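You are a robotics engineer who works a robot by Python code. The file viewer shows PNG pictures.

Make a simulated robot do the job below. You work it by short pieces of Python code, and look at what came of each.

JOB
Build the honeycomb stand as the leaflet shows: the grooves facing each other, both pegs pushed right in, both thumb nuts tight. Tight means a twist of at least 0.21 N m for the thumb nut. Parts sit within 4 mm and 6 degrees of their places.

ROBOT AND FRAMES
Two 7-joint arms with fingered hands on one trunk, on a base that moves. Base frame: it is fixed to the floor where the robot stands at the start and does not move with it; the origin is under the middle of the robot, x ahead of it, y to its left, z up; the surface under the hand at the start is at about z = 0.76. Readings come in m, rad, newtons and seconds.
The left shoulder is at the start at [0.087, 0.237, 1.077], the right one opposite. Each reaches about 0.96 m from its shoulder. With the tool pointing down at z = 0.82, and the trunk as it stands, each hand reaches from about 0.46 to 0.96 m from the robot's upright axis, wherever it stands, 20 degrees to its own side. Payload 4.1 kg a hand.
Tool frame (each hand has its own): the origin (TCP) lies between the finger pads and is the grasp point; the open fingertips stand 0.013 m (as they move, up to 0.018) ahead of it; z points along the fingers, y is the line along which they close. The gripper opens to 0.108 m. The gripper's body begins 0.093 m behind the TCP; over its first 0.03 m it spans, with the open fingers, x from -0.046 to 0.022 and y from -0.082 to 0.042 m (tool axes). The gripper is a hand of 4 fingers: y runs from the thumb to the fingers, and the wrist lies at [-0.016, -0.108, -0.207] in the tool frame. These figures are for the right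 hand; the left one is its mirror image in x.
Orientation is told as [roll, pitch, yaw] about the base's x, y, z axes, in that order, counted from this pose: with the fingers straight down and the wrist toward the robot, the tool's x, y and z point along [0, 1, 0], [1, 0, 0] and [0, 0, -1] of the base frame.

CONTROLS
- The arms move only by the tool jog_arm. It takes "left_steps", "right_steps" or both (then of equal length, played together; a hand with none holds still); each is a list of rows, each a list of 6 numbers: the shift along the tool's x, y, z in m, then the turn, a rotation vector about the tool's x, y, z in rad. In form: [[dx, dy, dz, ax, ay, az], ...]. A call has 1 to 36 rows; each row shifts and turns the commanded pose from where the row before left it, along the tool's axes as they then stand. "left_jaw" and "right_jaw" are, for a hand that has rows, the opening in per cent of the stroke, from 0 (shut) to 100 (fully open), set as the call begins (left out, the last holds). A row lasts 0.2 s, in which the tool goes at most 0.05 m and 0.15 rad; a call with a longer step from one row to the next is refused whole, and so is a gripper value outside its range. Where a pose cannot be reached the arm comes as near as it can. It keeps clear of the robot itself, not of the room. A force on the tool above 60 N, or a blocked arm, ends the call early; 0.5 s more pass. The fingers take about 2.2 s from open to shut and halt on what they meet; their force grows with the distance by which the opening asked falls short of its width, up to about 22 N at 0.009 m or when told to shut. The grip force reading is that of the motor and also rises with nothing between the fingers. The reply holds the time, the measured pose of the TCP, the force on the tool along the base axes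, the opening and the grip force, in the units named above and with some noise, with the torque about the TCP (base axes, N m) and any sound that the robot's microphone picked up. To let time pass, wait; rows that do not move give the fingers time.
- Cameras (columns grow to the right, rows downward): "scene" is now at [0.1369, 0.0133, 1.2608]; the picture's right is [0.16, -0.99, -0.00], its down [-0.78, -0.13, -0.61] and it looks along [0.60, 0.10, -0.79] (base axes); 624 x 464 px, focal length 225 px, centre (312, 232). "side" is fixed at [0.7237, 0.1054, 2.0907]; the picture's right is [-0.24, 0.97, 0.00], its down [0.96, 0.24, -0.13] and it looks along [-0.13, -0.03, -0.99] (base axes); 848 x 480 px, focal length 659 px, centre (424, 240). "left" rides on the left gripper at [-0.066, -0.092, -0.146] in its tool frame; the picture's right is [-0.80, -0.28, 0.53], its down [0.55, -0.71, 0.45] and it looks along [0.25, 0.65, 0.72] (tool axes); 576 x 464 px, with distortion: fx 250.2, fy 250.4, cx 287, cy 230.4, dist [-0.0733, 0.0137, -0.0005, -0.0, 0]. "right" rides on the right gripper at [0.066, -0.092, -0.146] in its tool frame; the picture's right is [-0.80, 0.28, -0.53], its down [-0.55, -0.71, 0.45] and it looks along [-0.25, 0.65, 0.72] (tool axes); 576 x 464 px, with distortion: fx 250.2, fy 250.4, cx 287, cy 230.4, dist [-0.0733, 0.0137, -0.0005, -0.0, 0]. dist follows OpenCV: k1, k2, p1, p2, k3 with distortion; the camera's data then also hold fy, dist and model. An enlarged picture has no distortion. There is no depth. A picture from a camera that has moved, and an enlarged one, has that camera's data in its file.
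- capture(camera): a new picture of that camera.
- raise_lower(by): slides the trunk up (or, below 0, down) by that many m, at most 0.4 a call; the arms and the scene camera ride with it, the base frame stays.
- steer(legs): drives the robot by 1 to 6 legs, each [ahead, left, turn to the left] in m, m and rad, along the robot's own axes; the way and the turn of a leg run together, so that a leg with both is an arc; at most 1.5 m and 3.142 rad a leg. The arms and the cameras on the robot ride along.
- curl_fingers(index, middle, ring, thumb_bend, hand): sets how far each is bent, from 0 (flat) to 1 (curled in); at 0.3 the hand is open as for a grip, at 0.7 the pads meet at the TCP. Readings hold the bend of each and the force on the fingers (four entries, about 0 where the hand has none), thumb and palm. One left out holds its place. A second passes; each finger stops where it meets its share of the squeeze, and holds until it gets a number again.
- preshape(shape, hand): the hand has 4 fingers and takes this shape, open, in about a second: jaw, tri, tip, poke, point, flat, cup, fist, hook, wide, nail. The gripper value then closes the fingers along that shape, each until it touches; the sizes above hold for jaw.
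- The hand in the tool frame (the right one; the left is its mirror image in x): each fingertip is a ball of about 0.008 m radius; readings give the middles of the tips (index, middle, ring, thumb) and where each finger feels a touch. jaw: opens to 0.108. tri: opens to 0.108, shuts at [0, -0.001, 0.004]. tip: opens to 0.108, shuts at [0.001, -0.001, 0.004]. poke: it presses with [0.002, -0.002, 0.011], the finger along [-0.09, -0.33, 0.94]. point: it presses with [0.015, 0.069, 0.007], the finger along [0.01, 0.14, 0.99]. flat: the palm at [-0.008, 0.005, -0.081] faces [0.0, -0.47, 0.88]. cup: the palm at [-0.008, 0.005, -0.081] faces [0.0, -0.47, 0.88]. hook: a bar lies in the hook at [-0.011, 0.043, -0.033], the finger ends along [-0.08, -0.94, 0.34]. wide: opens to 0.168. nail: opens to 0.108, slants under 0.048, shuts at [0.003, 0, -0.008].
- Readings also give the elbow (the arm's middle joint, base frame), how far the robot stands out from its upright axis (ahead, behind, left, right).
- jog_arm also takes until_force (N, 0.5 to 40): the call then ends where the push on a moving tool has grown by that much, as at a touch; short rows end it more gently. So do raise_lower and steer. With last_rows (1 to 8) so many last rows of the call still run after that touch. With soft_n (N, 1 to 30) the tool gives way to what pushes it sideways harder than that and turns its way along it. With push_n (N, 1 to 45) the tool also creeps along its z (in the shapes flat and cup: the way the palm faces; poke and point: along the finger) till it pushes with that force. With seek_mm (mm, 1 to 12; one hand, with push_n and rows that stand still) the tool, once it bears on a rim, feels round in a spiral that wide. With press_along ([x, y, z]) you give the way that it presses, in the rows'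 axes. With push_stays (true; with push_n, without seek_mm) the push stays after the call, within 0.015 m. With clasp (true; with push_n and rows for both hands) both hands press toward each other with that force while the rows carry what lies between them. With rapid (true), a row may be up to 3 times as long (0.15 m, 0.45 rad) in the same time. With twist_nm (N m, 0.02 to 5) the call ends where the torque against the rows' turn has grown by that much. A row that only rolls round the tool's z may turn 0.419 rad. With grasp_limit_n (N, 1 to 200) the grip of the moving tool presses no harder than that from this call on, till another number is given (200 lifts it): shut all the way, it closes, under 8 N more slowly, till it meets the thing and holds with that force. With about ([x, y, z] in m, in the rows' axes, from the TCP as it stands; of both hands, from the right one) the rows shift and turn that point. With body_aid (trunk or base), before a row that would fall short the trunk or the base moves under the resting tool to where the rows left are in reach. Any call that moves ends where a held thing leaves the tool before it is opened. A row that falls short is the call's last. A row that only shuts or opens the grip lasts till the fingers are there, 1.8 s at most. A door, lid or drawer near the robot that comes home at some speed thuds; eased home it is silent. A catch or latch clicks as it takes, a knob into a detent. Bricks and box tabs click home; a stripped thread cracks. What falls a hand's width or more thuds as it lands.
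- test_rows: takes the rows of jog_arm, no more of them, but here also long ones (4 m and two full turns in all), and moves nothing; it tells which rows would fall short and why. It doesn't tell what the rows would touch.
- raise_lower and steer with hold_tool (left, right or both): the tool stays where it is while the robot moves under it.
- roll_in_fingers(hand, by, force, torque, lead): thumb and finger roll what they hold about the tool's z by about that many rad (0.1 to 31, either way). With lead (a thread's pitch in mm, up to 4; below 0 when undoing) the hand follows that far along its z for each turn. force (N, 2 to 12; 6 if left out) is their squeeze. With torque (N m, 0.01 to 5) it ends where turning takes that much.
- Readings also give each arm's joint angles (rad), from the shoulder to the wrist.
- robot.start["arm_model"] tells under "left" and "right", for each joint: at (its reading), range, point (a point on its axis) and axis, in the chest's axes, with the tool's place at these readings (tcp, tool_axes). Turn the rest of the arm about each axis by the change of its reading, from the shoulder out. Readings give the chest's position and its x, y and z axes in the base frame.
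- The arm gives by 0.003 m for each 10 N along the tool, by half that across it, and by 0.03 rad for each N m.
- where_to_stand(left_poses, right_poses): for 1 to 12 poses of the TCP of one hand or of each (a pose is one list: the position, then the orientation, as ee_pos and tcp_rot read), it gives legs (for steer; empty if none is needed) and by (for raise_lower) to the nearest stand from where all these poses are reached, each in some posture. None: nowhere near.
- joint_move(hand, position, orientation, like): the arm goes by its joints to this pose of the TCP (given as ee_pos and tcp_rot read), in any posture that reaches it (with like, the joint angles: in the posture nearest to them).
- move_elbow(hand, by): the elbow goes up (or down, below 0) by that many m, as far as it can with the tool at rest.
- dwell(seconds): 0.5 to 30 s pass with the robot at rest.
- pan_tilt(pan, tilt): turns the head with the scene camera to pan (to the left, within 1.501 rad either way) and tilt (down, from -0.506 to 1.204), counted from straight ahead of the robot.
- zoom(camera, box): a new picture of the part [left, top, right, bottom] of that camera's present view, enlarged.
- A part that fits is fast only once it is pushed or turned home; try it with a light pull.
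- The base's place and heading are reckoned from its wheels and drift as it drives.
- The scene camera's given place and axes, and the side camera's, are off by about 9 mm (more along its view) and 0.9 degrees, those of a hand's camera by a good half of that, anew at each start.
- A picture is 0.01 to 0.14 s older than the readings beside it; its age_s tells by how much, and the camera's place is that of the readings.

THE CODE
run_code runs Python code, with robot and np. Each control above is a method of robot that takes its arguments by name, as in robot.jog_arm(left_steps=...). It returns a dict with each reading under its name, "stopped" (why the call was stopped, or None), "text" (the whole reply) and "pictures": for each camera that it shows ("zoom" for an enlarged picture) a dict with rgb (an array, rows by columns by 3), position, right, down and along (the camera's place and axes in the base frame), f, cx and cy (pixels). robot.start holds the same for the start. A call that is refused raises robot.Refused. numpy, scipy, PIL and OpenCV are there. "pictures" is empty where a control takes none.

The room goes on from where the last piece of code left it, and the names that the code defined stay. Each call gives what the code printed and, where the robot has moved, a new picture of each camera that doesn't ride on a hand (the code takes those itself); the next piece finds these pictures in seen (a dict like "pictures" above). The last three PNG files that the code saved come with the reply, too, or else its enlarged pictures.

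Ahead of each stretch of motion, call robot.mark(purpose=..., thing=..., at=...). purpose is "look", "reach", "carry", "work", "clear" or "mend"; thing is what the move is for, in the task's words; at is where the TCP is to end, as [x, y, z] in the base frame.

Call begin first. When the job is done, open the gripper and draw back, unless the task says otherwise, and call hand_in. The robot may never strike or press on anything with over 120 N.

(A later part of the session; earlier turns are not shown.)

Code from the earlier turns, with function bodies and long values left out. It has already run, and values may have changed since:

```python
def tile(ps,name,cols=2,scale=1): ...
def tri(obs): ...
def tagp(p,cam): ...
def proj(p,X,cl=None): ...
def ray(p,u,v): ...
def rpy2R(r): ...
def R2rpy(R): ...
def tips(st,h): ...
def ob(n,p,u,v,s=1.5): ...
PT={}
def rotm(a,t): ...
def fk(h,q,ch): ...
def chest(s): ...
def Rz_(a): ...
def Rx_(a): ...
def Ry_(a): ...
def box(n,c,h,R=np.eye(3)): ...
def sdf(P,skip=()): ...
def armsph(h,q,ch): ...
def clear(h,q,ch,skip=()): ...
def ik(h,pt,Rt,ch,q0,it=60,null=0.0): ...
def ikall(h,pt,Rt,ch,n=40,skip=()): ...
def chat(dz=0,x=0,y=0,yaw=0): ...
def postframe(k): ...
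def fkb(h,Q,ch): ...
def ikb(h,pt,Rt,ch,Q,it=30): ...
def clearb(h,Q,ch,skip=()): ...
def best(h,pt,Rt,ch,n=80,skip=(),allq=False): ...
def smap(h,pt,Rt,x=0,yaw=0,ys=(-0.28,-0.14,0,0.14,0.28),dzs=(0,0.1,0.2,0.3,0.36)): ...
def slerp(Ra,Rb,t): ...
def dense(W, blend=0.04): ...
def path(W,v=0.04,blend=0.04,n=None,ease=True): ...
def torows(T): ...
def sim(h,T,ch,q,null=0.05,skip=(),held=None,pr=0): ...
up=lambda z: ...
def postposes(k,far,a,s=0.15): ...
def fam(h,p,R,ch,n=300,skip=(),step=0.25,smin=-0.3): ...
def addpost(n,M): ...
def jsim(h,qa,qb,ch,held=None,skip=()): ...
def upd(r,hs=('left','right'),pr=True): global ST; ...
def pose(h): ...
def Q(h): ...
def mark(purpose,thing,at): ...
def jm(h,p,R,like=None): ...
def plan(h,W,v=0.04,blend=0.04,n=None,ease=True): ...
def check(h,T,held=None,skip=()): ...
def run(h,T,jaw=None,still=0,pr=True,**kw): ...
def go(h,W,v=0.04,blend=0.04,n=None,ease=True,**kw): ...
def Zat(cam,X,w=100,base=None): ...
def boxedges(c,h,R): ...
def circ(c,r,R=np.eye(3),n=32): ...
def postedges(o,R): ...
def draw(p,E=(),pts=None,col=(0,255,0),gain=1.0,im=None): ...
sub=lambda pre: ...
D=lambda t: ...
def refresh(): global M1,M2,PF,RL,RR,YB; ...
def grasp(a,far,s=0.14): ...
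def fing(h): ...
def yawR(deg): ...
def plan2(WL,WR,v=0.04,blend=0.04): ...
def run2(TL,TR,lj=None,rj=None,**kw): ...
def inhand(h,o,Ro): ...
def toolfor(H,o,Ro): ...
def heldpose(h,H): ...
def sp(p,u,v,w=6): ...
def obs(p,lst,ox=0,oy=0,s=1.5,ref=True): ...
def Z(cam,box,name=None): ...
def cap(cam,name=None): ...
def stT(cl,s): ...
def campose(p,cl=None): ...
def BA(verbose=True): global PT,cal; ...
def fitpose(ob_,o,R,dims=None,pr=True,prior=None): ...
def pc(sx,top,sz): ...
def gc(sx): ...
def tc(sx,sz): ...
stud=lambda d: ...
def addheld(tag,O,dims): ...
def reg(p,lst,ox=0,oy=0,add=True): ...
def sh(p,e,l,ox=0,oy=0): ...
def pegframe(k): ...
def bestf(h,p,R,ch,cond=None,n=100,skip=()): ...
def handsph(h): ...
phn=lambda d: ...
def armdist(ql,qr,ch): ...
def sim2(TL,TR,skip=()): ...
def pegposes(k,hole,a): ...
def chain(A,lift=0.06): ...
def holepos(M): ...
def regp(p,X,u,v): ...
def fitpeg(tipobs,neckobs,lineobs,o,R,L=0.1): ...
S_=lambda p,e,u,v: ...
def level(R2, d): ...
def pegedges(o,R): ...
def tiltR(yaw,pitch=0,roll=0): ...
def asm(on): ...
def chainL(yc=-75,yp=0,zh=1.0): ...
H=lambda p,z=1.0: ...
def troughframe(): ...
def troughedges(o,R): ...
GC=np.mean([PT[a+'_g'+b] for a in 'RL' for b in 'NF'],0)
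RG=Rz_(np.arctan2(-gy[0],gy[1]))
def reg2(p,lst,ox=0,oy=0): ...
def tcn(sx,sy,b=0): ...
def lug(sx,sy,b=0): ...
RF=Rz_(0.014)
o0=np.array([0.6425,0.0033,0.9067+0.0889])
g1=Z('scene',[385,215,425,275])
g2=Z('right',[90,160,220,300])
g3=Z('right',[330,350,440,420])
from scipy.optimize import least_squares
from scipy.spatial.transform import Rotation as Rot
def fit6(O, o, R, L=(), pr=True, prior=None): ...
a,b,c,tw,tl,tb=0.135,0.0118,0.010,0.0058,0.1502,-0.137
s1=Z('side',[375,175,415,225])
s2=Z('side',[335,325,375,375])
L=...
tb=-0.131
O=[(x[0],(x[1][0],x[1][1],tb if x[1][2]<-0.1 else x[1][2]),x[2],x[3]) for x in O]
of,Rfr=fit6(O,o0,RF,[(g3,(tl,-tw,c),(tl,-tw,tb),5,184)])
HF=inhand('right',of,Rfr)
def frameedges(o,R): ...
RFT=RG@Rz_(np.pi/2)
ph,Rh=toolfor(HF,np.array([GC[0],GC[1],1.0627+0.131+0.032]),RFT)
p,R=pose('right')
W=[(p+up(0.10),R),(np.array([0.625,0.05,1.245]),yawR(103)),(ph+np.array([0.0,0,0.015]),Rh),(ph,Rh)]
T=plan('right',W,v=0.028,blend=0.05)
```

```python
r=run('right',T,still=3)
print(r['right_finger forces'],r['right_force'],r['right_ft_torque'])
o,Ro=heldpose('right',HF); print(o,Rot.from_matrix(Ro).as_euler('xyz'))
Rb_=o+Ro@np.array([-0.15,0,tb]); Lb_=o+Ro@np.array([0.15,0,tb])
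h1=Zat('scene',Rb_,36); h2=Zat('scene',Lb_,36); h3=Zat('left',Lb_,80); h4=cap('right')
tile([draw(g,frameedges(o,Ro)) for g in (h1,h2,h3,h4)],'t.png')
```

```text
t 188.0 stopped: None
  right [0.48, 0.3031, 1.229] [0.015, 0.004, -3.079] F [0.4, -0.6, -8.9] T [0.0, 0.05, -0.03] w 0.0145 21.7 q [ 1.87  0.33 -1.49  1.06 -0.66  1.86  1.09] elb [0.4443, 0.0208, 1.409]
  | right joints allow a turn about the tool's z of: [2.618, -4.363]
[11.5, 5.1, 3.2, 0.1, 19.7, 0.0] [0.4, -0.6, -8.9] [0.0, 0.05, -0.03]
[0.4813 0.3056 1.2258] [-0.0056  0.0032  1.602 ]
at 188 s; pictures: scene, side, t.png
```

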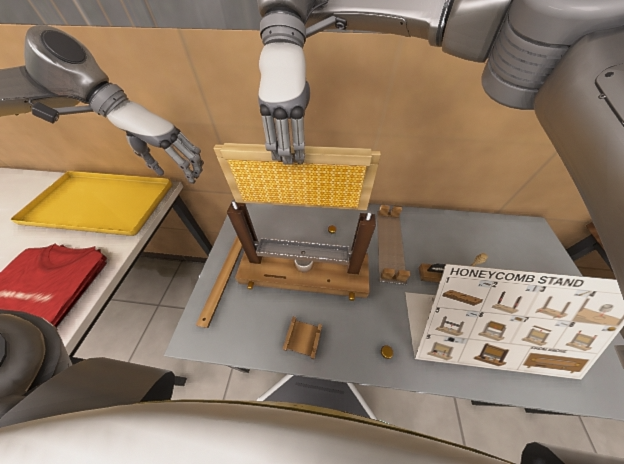

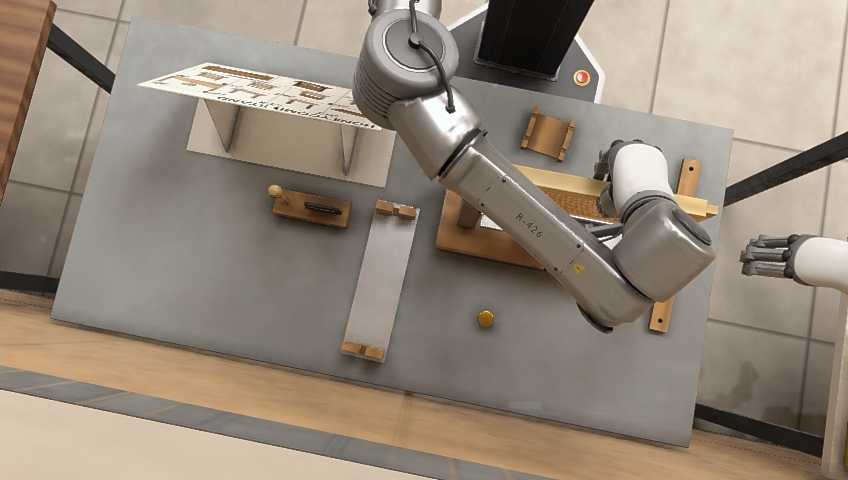

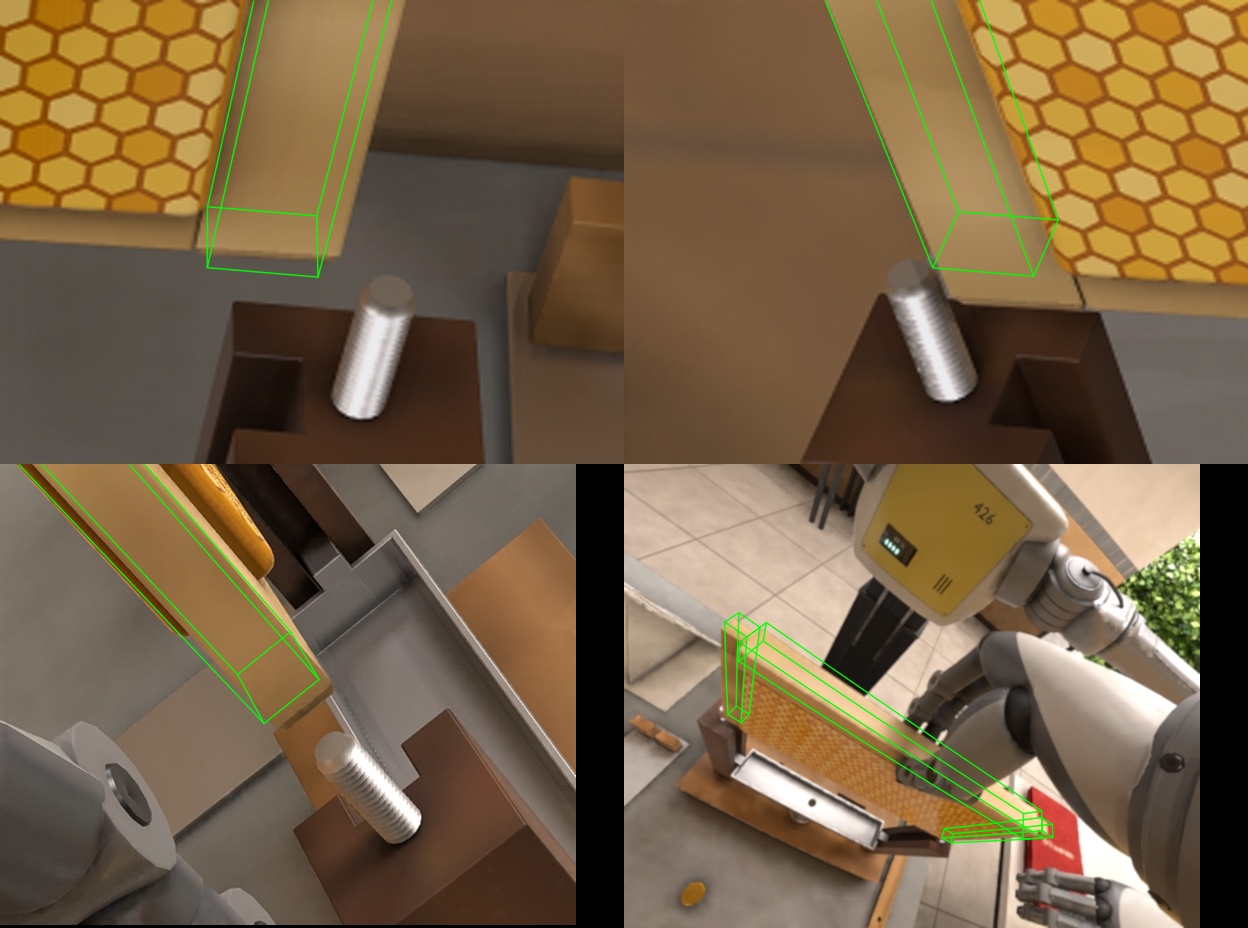

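```python
Rt_=o+Ro@np.array([-0.145,0,0.005]); Lt_=o+Ro@np.array([0.145,0,0.005])
k1=Zat('scene',Rb_+up(-0.015),44); k2=Zat('scene',Lb_+up(-0.015),44); k3=Zat('scene',Rt_,40); k4=Zat('scene',Lt_,40)
tile([k1,k2,k3,k4],'t.png')
k5=Zat('left',Lb_+up(-0.015),90); k6=Zat('right',Rb_+up(-0.015),80); k7=Zat('right',Lb_+up(-0.015),80); k8=Zat('right',Rt_,90)
tile([k5,k6,k7,k8],'t2.png')
k9=Zat('side',Lt_,60); k10=Zat('left',Lt_,110); k11=Zat('right',Lt_,90)
tile([k9,k10,k11],'t3.png')
```

```text
at 188 s; pictures: t.png, t2.png, t3.png
```

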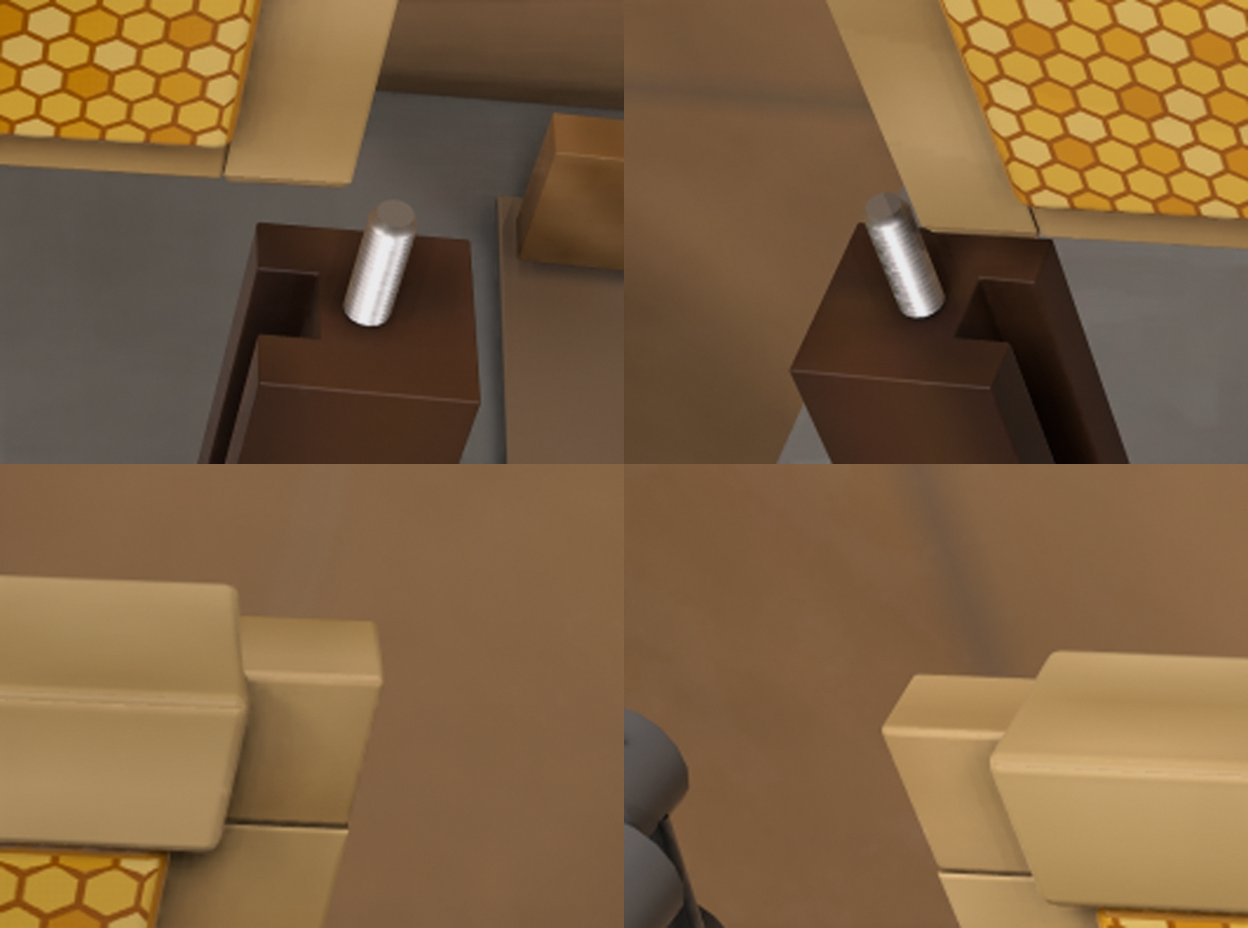

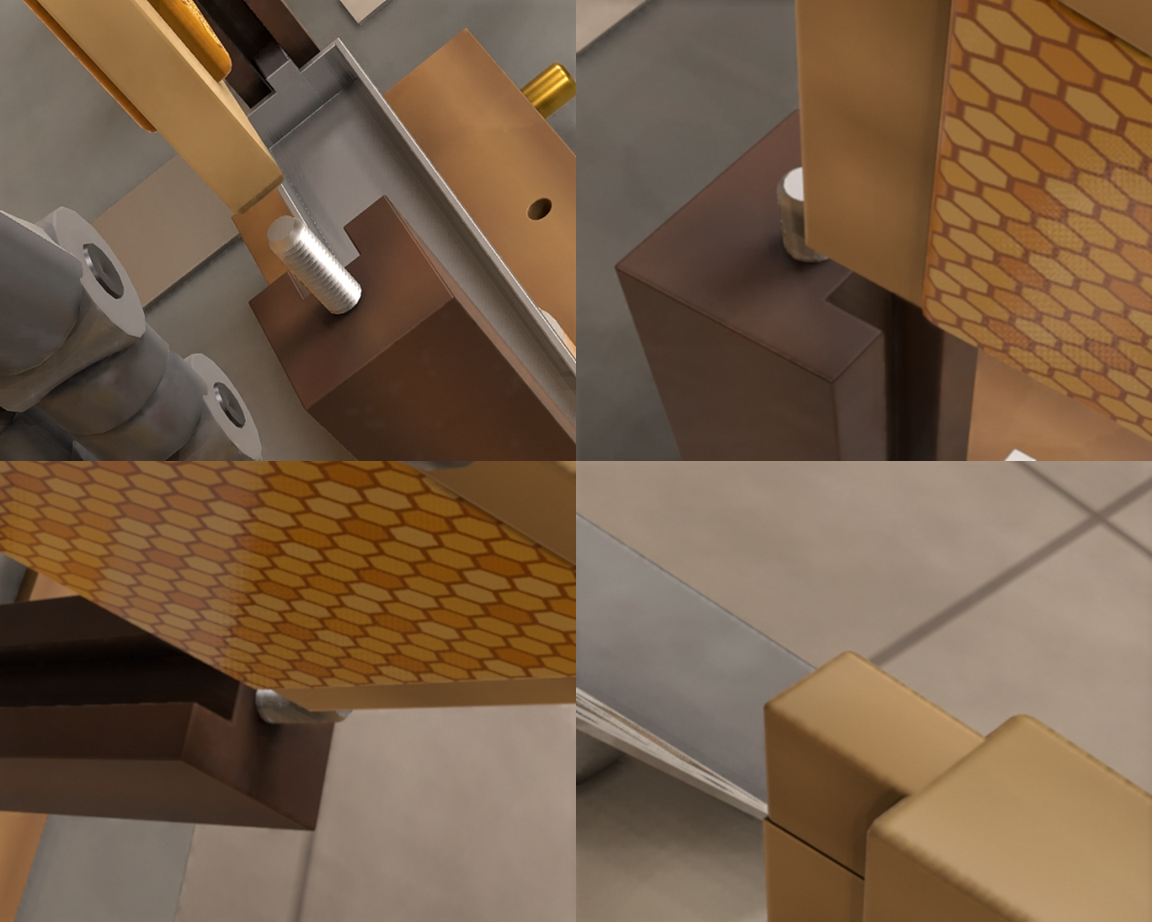

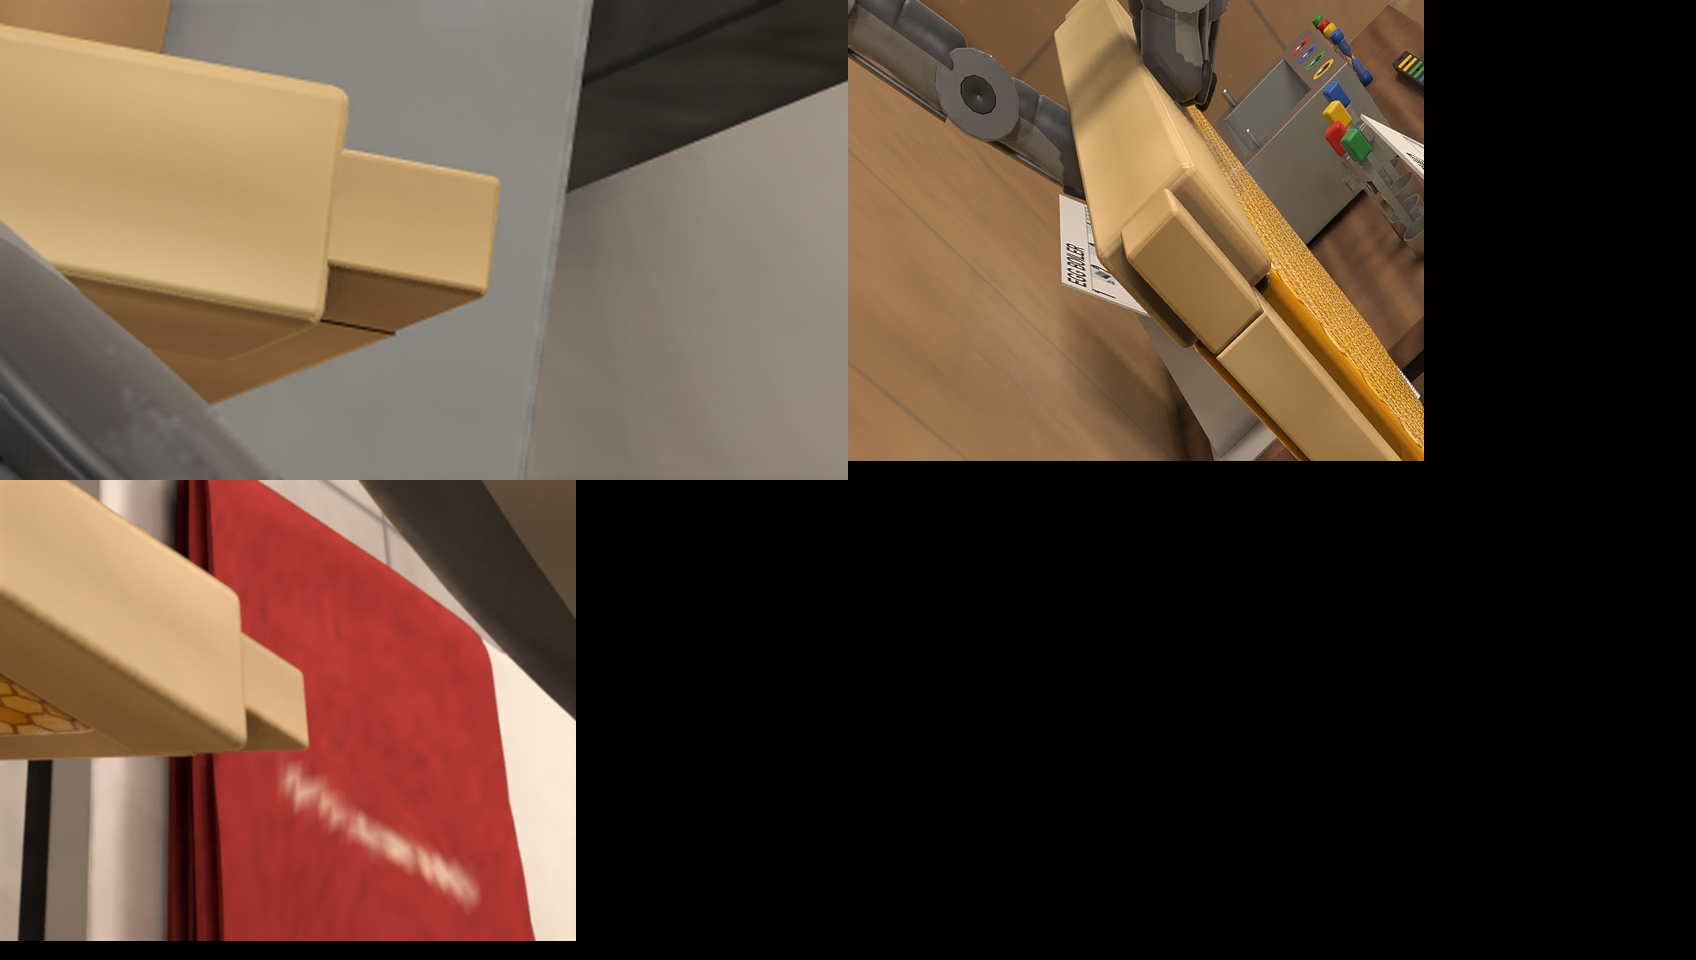

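```python
def offs(pc,lst,ox=0,oy=0):
    e=np.array([np.array(proj(pc,PT[n])).ravel()[:2]-[u-ox,v-oy] for n,u,v in lst])
    k=np.dot(PT[lst[0][0]]-pc['position'],pc['along'])/pc['f']*1000
    print('offs mm',(e.mean(0)*k).round(1),'spread',((e-e.mean(0))*k).round(1).tolist())
    return e.mean(0)/pc['f']
def OO(pc,e,lst,ox=0,oy=0): return [(pc,X,u-ox+e[0]*pc['f'],v-oy+e[1]*pc['f']) for X,u,v in lst]
e1=offs(k1,[('R_NI',258,384),('R_NO',480,402),('R_FO',469,240),('R_FI',258,223),('R_gF',319,273),('R_gN',320,338),('R_S',393,214)])
e2=offs(k2,[('L_NO',790,371),('L_NI',990,388),('L_FI',1052,238),('L_gF',985,280),('L_gN',955,336),('L_S',886,208)],624)
e5=offs(k5,[('L_NO',454,298),('L_NI',386,195),('L_FI',248,300),('L_FO',307,409),('L_S',283,232)])
e6=offs(k6,[('R_FO',615,267),('R_FI',832,382),('R_gF',824,299)],576)
e7=offs(k7,[('L_FI',183,760),('L_FO',314,829),('L_gF',232,720)],0,461)
O=OO(k1,e1,[((-tl,tw,tb),351,183)])+OO(k2,e2,[((tl,tw,tb),921,230)],624)
O+=OO(k3,e1,[((-tl,tw,c),382,683),((-tl,-tw,c),376,622),((-a,b,c),247,706),((-a,-b,c),236,585),((-a,b,-c),219,850)],0,464)
O+=OO(k4,e2,[((tl,tw,c),883,731),((tl,-tw,c),915,675),((a,b,c),991,764),((a,-b,c),1053,651),((a,b,-c),1045,903)],624,464)
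O+=OO(k5,e5,[((tl,tw,tb),283,182),((tl,-tw,tb),241,214)])+OO(k6,e6,[((-tl,-tw,tb),806,246)],576)+OO(k7,e7,[((tl,-tw,tb),311,711)],0,461)
O+=OO(k8,e6,[((-tl,tw,c),849,650),((-tl,-tw,c),765,708),((-a,b,c),1023,713),((-a,-b,c),870,828)],576,461)
O+=OO(k9,[0,0],[((tl,tw,c),500,178),((tl,-tw,c),487,294),((a,b,c),348,88),((a,-b,c),322,317)])
O+=OO(k10,e5,[((tl,tw,c),1170,187),((tl,-tw,c),1120,234)],848)
O+=OO(k11,e7,[((tl,tw,c),302,671),((tl,-tw,c),308,749),((a,b,c),238,596),((a,-b,c),245,748)],0,480)
o2,Ro2=fit6(O,o,Ro)
print(o2,Rot.from_matrix(Ro2).as_euler('xyz'))
for s in (-1,1): print('bottom',s,((RG.T@(o2+Ro2@np.array([s*tl,0,tb])-GC))*1000).round(1),'top',((RG.T@(o2+Ro2@np.array([s*tl,0,c])-GC))*1000).round(1))
```

```text
offs mm [-0.1  0.1] spread [[0.2, -0.2], [-0.2, -0.0], [0.1, 0.1], [0.1, -0.1], [-0.2, -0.0], [-0.2, 0.1], [0.2, 0.3]]
offs mm [-0.6 -0. ] spread [[0.3, -0.1], [0.2, 0.0], [0.3, 0.3], [-0.7, -0.1], [0.0, 0.3], [-0.1, -0.4]]
offs mm [0.3 0.8] spread [[0.0, -0.1], [-0.1, 0.1], [0.3, 0.4], [-0.0, 0.2], [-0.2, -0.5]]
offs mm [-2.  -1.1] spread [[-0.1, -0.4], [-0.1, 0.1], [0.2, 0.3]]
offs mm [-0.5  0.7] spread [[-0.3, -0.3], [0.3, 0.3], [-0.0, -0.0]]
shift mm [ 1.5 -0.3 -2.8] rot deg [-0.63 -0.32  1.19] res [-1.5 -0.3  0.7 -1.  -1.  -0.1 -1.2 -0.2 -1.   0.2 -0.9 -0.1 -1.6  0.8  0.2 -0.3  0.6 -0.3 -0.  -0.1  0.6 -0.2  0.4  0.6 -0.2 -2.  -1.3 -0.8  1.   0.7 -0.2
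 -0.7 -0.1 -0.6 -0.6 -0.7  0.1 -0.8 -0.9 -0.1 -0.1 -0.1 -0.2  0.2  0.  -0.1 -0.3  1.1  0.8  4.1  1.   4.6  0.5 -0.7  0.6 -0.5  0.3 -1.6  0.5 -0.1]
[0.4829 0.3053 1.2229] [-0.0108  0.0144  1.6227]
bottom -1 [   4.7 -150.1   31.4] top [   3.2 -148.1  172.4]
bottom 1 [ -0.1 150.2  27.1] top [ -1.7 152.2 168.1]
at 188 s; pictures: none, as the robot has not moved
```

```python
HF=inhand('right',o2,Ro2); print(HF)
ph,Rh=toolfor(HF,np.array([GC[0],GC[1],1.0627+0.131+0.005]),RFT)
p,R=pose('right'); print(ph-p,R2rpy(Rh))
r=go('right',[(ph+up(0.02),Rh),(ph,Rh)],n=6,ease=False,blend=0.003,until_force=3,still=2)
print(r['right_finger forces'],r['right_force'],r['right_ft_torque'])
o,Ro=heldpose('right',HF); print(o,Rot.from_matrix(Ro).as_euler('xyz'))
Rb_=o+Ro@np.array([-0.15,0,tb]); Lb_=o+Ro@np.array([0.15,0,tb])
k1=Zat('scene',Rb_,40); k2=Zat('scene',Lb_,40);k5=Zat('left',Lb_,70); k6=Zat('right',Rb_,64); k7=Zat('right',Lb_,64)
Rt_=o+Ro@np.array([-0.145,0,0.005]); Lt_=o+Ro@np.array([0.145,0,0.005])
k3=Zat('scene',Rt_,40); k4=Zat('scene',Lt_,40); k9=Zat('side',Lt_,60); k10=Zat('left',Lt_,110)
tile([k1,k2,k3,k4],'t.png'); tile([k5,k6,k7,k10],'t2.png'); tile([k9],'t3.png',cols=1)
```

```text
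(array([-0.0021, -0.003 ,  0.006 ]), array([[-0.9999, -0.0106,  0.0005],
       [-0.0106,  0.9999,  0.0067],
       [-0.0006,  0.0067, -1.    ]]))
[-0.0007 -0.002  -0.0242] [ 0.0005 -0.0067 -3.0952]
t 190.1 stopped: None
  right [0.4787, 0.3005, 1.2036] [0.003, -0.006, -3.094] F [0.7, -0.3, -7.4] T [0.04, 0.0, 0.01] w 0.0148 22.5 q [ 1.83  0.34 -1.5   1.09 -0.67  1.82  1.09] elb [0.4492, 0.012, 1.3938]
  | right joints allow a turn about the tool's z of: [2.618, -4.363]
[11.8, 4.6, 2.9, 0.0, 19.3, 0.0] [0.7, -0.3, -7.4] [0.04, 0.0, 0.01]
[0.4815 0.3027 1.1975] [-0.0007  0.0025  1.6078]
at 190 s; pictures: scene, side, t.png, t2.png, t3.png
```

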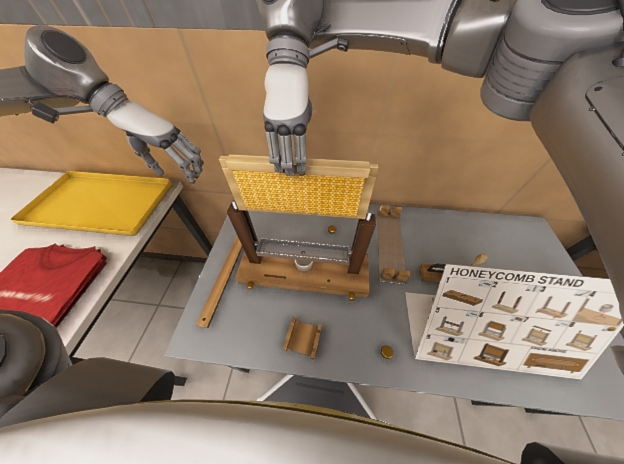

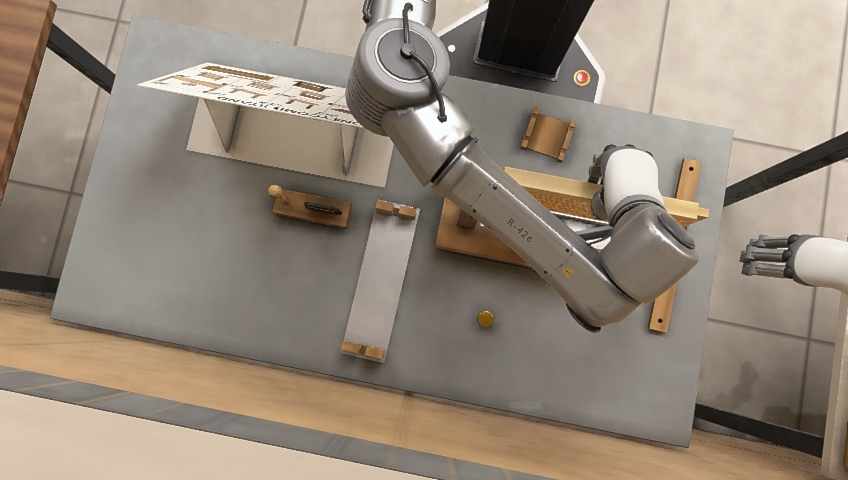

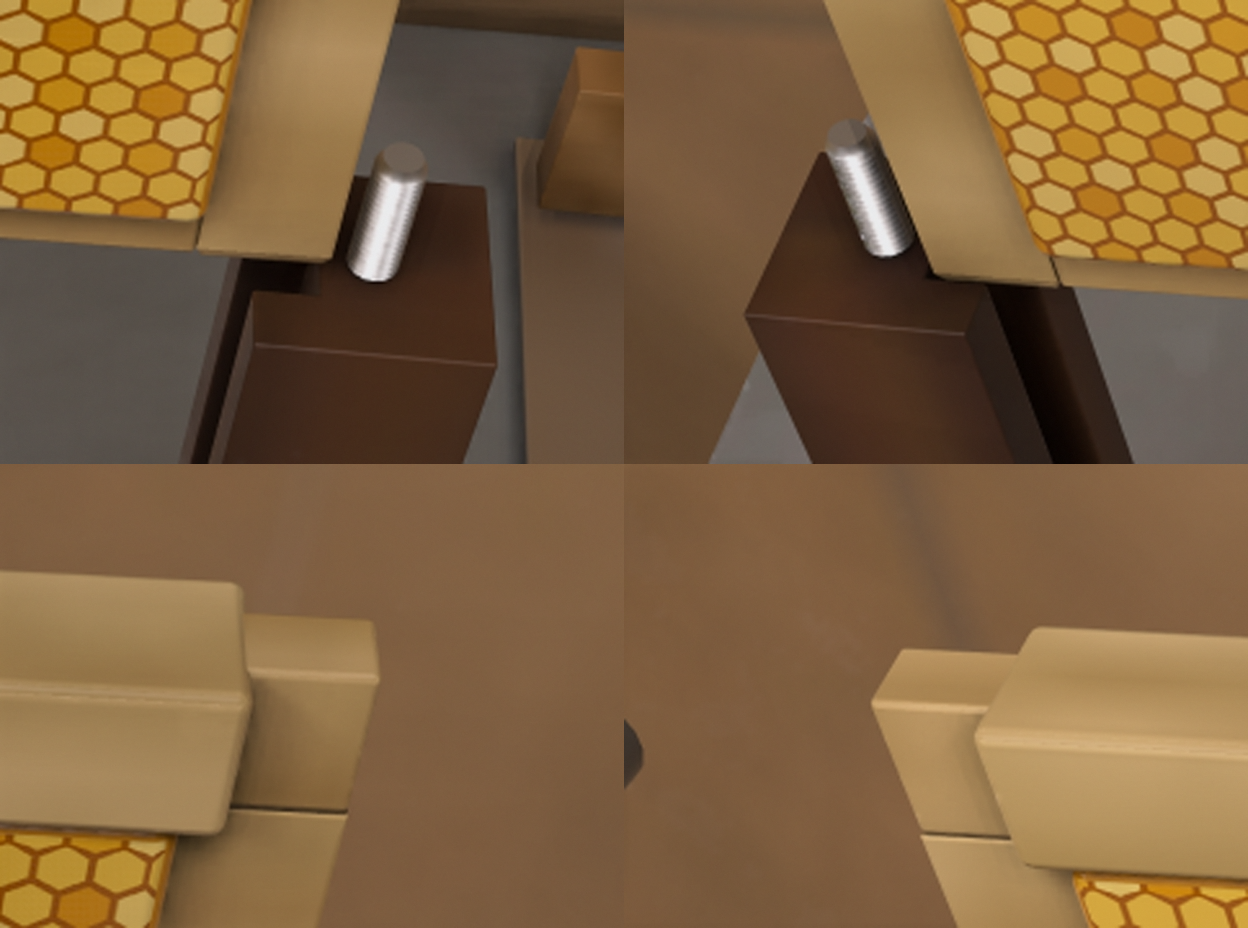

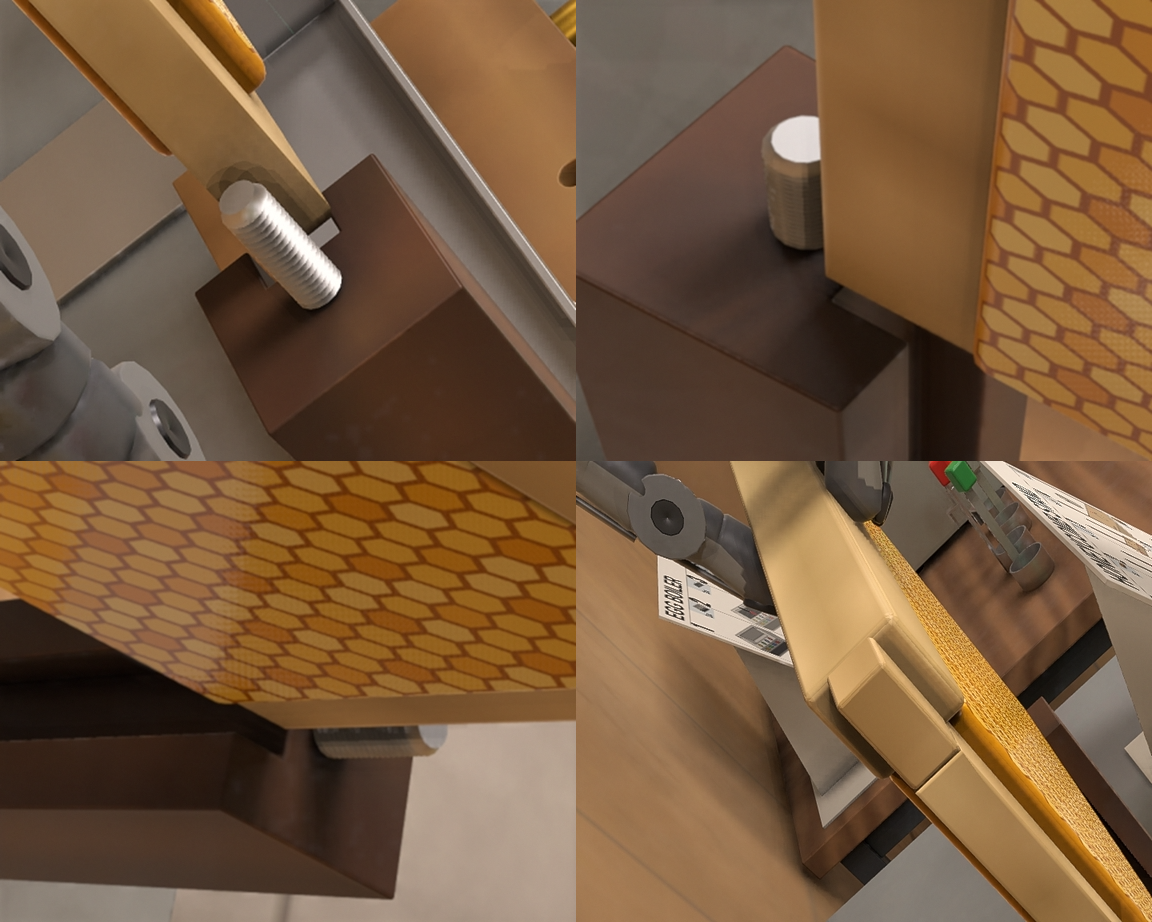

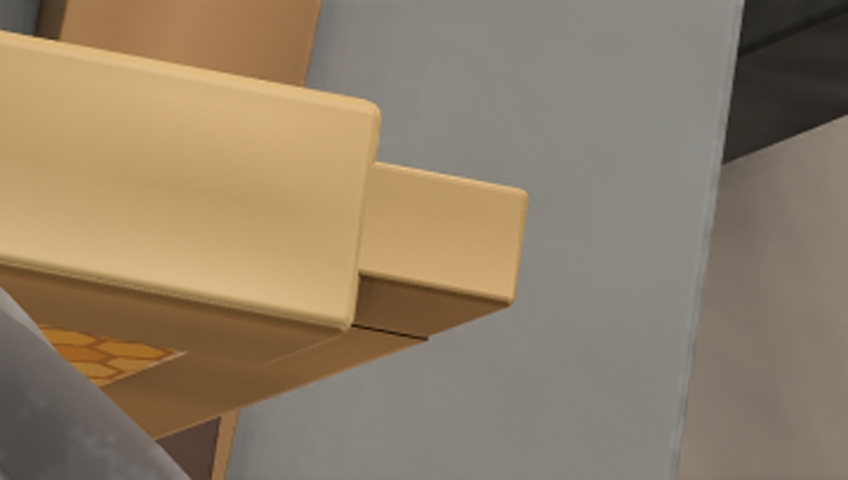

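```python
e1=offs(k1,[('R_NI',254,344),('R_NO',496,365),('R_FO',486,187),('R_gN',321,294),('R_S',402,158)])
e2=offs(k2,[('L_NO',745,314),('L_NI',965,333),('L_S',848,134)],624)
e5=offs(k5,[('L_NO',461,286),('L_NI',373,153),('L_FI',195,293),('L_FO',272,436),('L_gN',341,230),('L_gF',267,289),('L_S',241,203)])
e6=offs(k6,[('R_NO',785,45),('R_FI',839,410),('R_gF',830,300)],576)
e7=offs(k7,[('L_FI',219,808),('L_FO',393,898),('L_gF',282,754)],0,461)
OB=OO(k1,e1,[((-tl,tw,tb),332,260)])+OO(k2,e2,[((tl,tw,tb),933,277)],624)
OB+=OO(k5,e5,[((tl,tw,tb),331,215)])+OO(k6,e6,[((-tl,-tw,tb),825,275)],576)+OO(k7,e7,[((tl,-tw,tb),288,729)],0,461)
O=OO(k3,e1,[((-tl,tw,c),379,677),((-tl,-tw,c),374,621),((-a,b,c),251,700),((-a,-b,c),241,582),((-a,b,-c),225,835)],0,464)
O+=OO(k4,e2,[((tl,tw,c),872,704),((tl,-tw,c),903,650),((a,b,c),975,735),((a,-b,c),1035,627),((a,b,-c),1026,865)],624,464)
O+=OO(k9,[0,0],[((tl,tw,c),528,190),((tl,-tw,c),514,303),((a,b,c),381,102),((a,-b,c),351,329)])
L=[(k5,(tl,-tw,tb),(tl,-tw,c),u+e5[0]*k5['f'],v+e5[1]*k5['f']) for u,v in [(176,157),(222,212)]]
def rep(o2,Ro2):
    print(o2,Rot.from_matrix(Ro2).as_euler('xyz'))
    for s in (-1,1): print('bottom',s,((RG.T@(o2+Ro2@np.array([s*tl,0,tb])-GC))*1000).round(1),'top',((RG.T@(o2+Ro2@np.array([s*tl,0,c])-GC))*1000).round(1))
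o2,Ro2=fit6(OB+O,o,Ro,L); rep(o2,Ro2)
o3,Ro3=fit6(OB,o2,Ro2,L,prior=[0.01,0.01,0.01,0.02,0.01,0.02]); rep(o3,Ro3)
for n in ['R_gN','R_gF','L_gN','L_gF']: print(n,((RG.T@(PT[n]-GC))*1000).round(1))
```

```text
offs mm [-0.1  0.2] spread [[0.1, -0.1], [-0.0, -0.1], [-0.0, -0.0], [-0.1, 0.1], [0.1, 0.2]]
offs mm [-0.4  0.1] spread [[0.0, 0.0], [-0.1, 0.1], [0.1, -0.1]]
offs mm [0.4 0.5] spread [[0.2, 0.3], [-0.1, 0.3], [0.1, 0.1], [-0.3, -0.2], [0.1, 0.3], [0.4, -0.2], [-0.5, -0.6]]
offs mm [-1.3 -1.9] spread [[0.4, -0.1], [-0.1, -0.0], [-0.3, 0.1]]
offs mm [ 0.3 -0.5] spread [[0.0, -0.1], [0.0, 0.0], [-0.1, 0.1]]
shift mm [-0.3  0.5  1.3] rot deg [-0.56 -0.14  0.37] res [-0.8 -1.   1.3 -1.3 -1.  -1.6  1.   0.  -1.  -0.6 -0.5  0.1 -0.6 -0.5 -0.7  0.4 -0.4 -0.3 -1.3  0.5  0.1 -0.3  0.4 -0.5 -0.1  0.3  0.4 -0.4 -0.   0.8 -0.2
 -0.4 -0.4 -0.1 -0.1 -0.5 -0.3  0.3 -0.1 -0.6]
[0.4813 0.3032 1.1988] [-0.0028  0.0123  1.6143]
bottom -1 [   0.7 -151.9    7. ] top [   0.3 -150.1  148. ]
bottom 1 [ -1.6 148.5   3.3] top [ -2.  150.2 144.3]
shift mm [-0.1  0.7 -1. ] rot deg [-0.12 -0.02 -0.05] res [-1.3 -0.4  1.3 -0.5 -0.2 -0.5  1.6  0.4 -1.5 -0.3  0.1 -0.5 -0.   0.1 -0.1 -0.1 -0.  -0. ]
[0.4811 0.304  1.1978] [-0.0031  0.0144  1.6134]
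bottom -1 [   0.5 -151.4    6.3] top [   0.1 -149.4  147.3]
bottom 1 [ -1.5 149.    2. ] top [ -2.  151.  142.9]
R_gN [  -7.2 -152.1    0. ]
R_gF [   7.2 -152.1   -0. ]
L_gN [ -7.  152.1   0. ]
L_gF [  7.  152.1  -0. ]
at 190 s; pictures: none, as the robot has not moved
```

```python
om=(o2+o3)/2; Rm=slerp(Ro2,Ro3,0.5) if True else Ro2
HF=inhand('right',om,Rm); print(HF)
ph,Rh=toolfor(HF,np.array([GC[0],GC[1],1.0627+0.131+0.0045]),RFT)
p,R=pose('right'); print(ph-p,R2rpy(Rh))
T=[(p,R)]
T=plan('right',[(ph,Rh)],n=2,ease=False)
T=T+[(ph+up(-0.004*i),Rh) for i in range(1,6)]
print(len(T),T[0][0],T[1][0])
```

```text
(array([-0.003 , -0.0027,  0.0052]), array([[-0.9999, -0.0045, -0.0103],
       [-0.0046,  0.9999,  0.0089],
       [ 0.0103,  0.0089, -0.9999]]))
[ 0.0009 -0.0003 -0.0002] [-0.0104 -0.0089 -3.1012]
8 [0.4787 0.3005 1.2036] [0.4791 0.3003 1.2035]
at 190 s; pictures: none, as the robot has not moved
```

```python
T=T[:3]+[T[2]]+T[3:]
r=run('right',T,until_force=3)
print(r['right_finger forces'],r['right_force'],r['right_ft_torque'])
o,Ro=heldpose('right',HF); rep(o,Ro)
k1=Zat('scene',PT['R_gN'],44); k2=Zat('scene',PT['L_gN'],44);k5=Zat('left',PT['L_gN'],70); k6=Zat('right',PT['R_gF'],64)
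tile([k1,k2,k5,k6],'t.png')
```

```text
t 192.2 stopped: None
  right [0.4795, 0.301, 1.1824] [-0.007, -0.011, -3.102] F [-0.2, 0.1, -8.2] T [0.0, 0.03, -0.02] w 0.0149 22.2 q [ 1.8   0.33 -1.5   1.11 -0.69  1.78  1.09] elb [0.4556, 0.0071, 1.3805]
  | right joints allow a turn about the tool's z of: [2.793, -4.363]
[12.3, 4.6, 3.0, 0.0, 19.9, 0.0] [-0.2, 0.1, -8.2] [0.0, 0.03, -0.02]
[0.482  0.3041 1.1771] [0.0021 0.0034 1.6058]
bottom -1 [  -0.5 -149.8  -16.1] top [  -0.2 -149.4  124.9]
bottom 1 [ -0.2 150.6 -17.1] top [  0.1 151.  123.9]
at 192 s; pictures: scene, side, t.png
```

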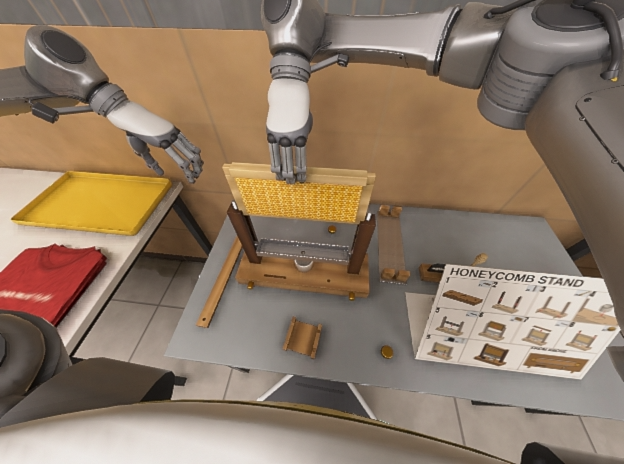

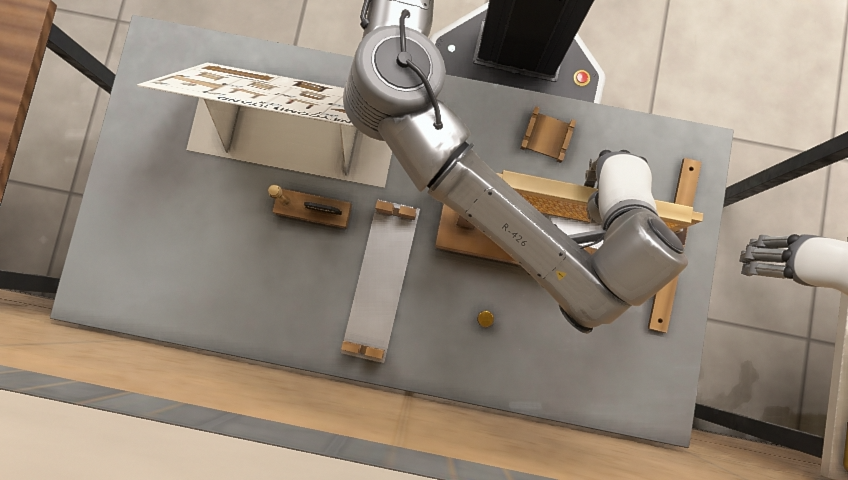

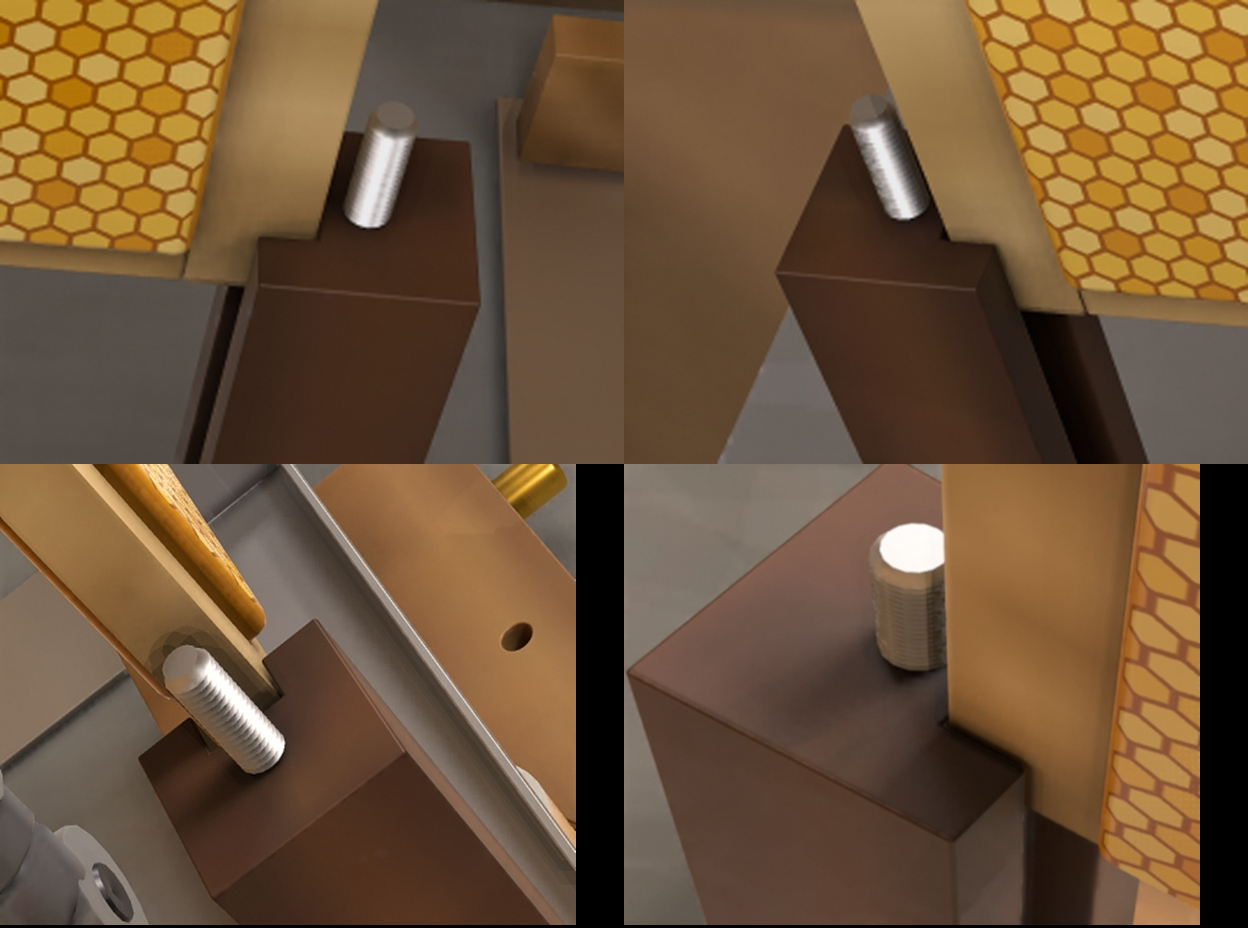

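```python
p,R=pose('right')
r=go('right',[(p+up(-0.142),R)],v=0.02,ease=False,until_force=5)
print(r['right_finger forces'],r['right_force'],r['right_ft_torque'])
o,Ro=heldpose('right',HF); rep(o,Ro)
k1=Z('scene',[215,180,395,310]); k5=Zat('left',PT['L_gN'],110); k6=cap('right'); k2=Z('scene',[325,200,385,270])
tile([k1,k2,k5,k6],'t.png')
```

```text
t 198.4 stopped: stopped in row 8 (right hand): the force on the tool changed by as much as was asked; the commanded pose now lies on the row's line, as far along as the tool got
  right [0.4784, 0.3011, 1.051] [-0.009, -0.011, -3.102] F [-0.2, -0.3, -7.5] T [0.04, 0.03, -0.06] w 0.0149 21.9 q [ 1.64  0.28 -1.6   1.13 -0.79  1.62  1.02] elb [0.4599, 0.006, 1.3093]
  | right joints allow a turn about the tool's z of: [2.618, -4.189] | stopped in row 8 (right hand): the force on the tool changed by as much as was asked; the commanded pose now lies on the row's line, as far along as the tool got
[12.4, 4.5, 2.8, 0.1, 19.9, 0.1] [-0.2, -0.3, -7.5] [0.04, 0.03, -0.06]
[0.4809 0.3042 1.0457] [0.0021 0.0014 1.6058]
bottom -1 [  -1.6 -149.4 -147.8] top [  -1.3 -149.2   -6.8]
bottom 1 [  -1.3  151.  -148.2] top [ -1.  151.2  -7.2]
at 198 s; pictures: scene, side, t.png
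```

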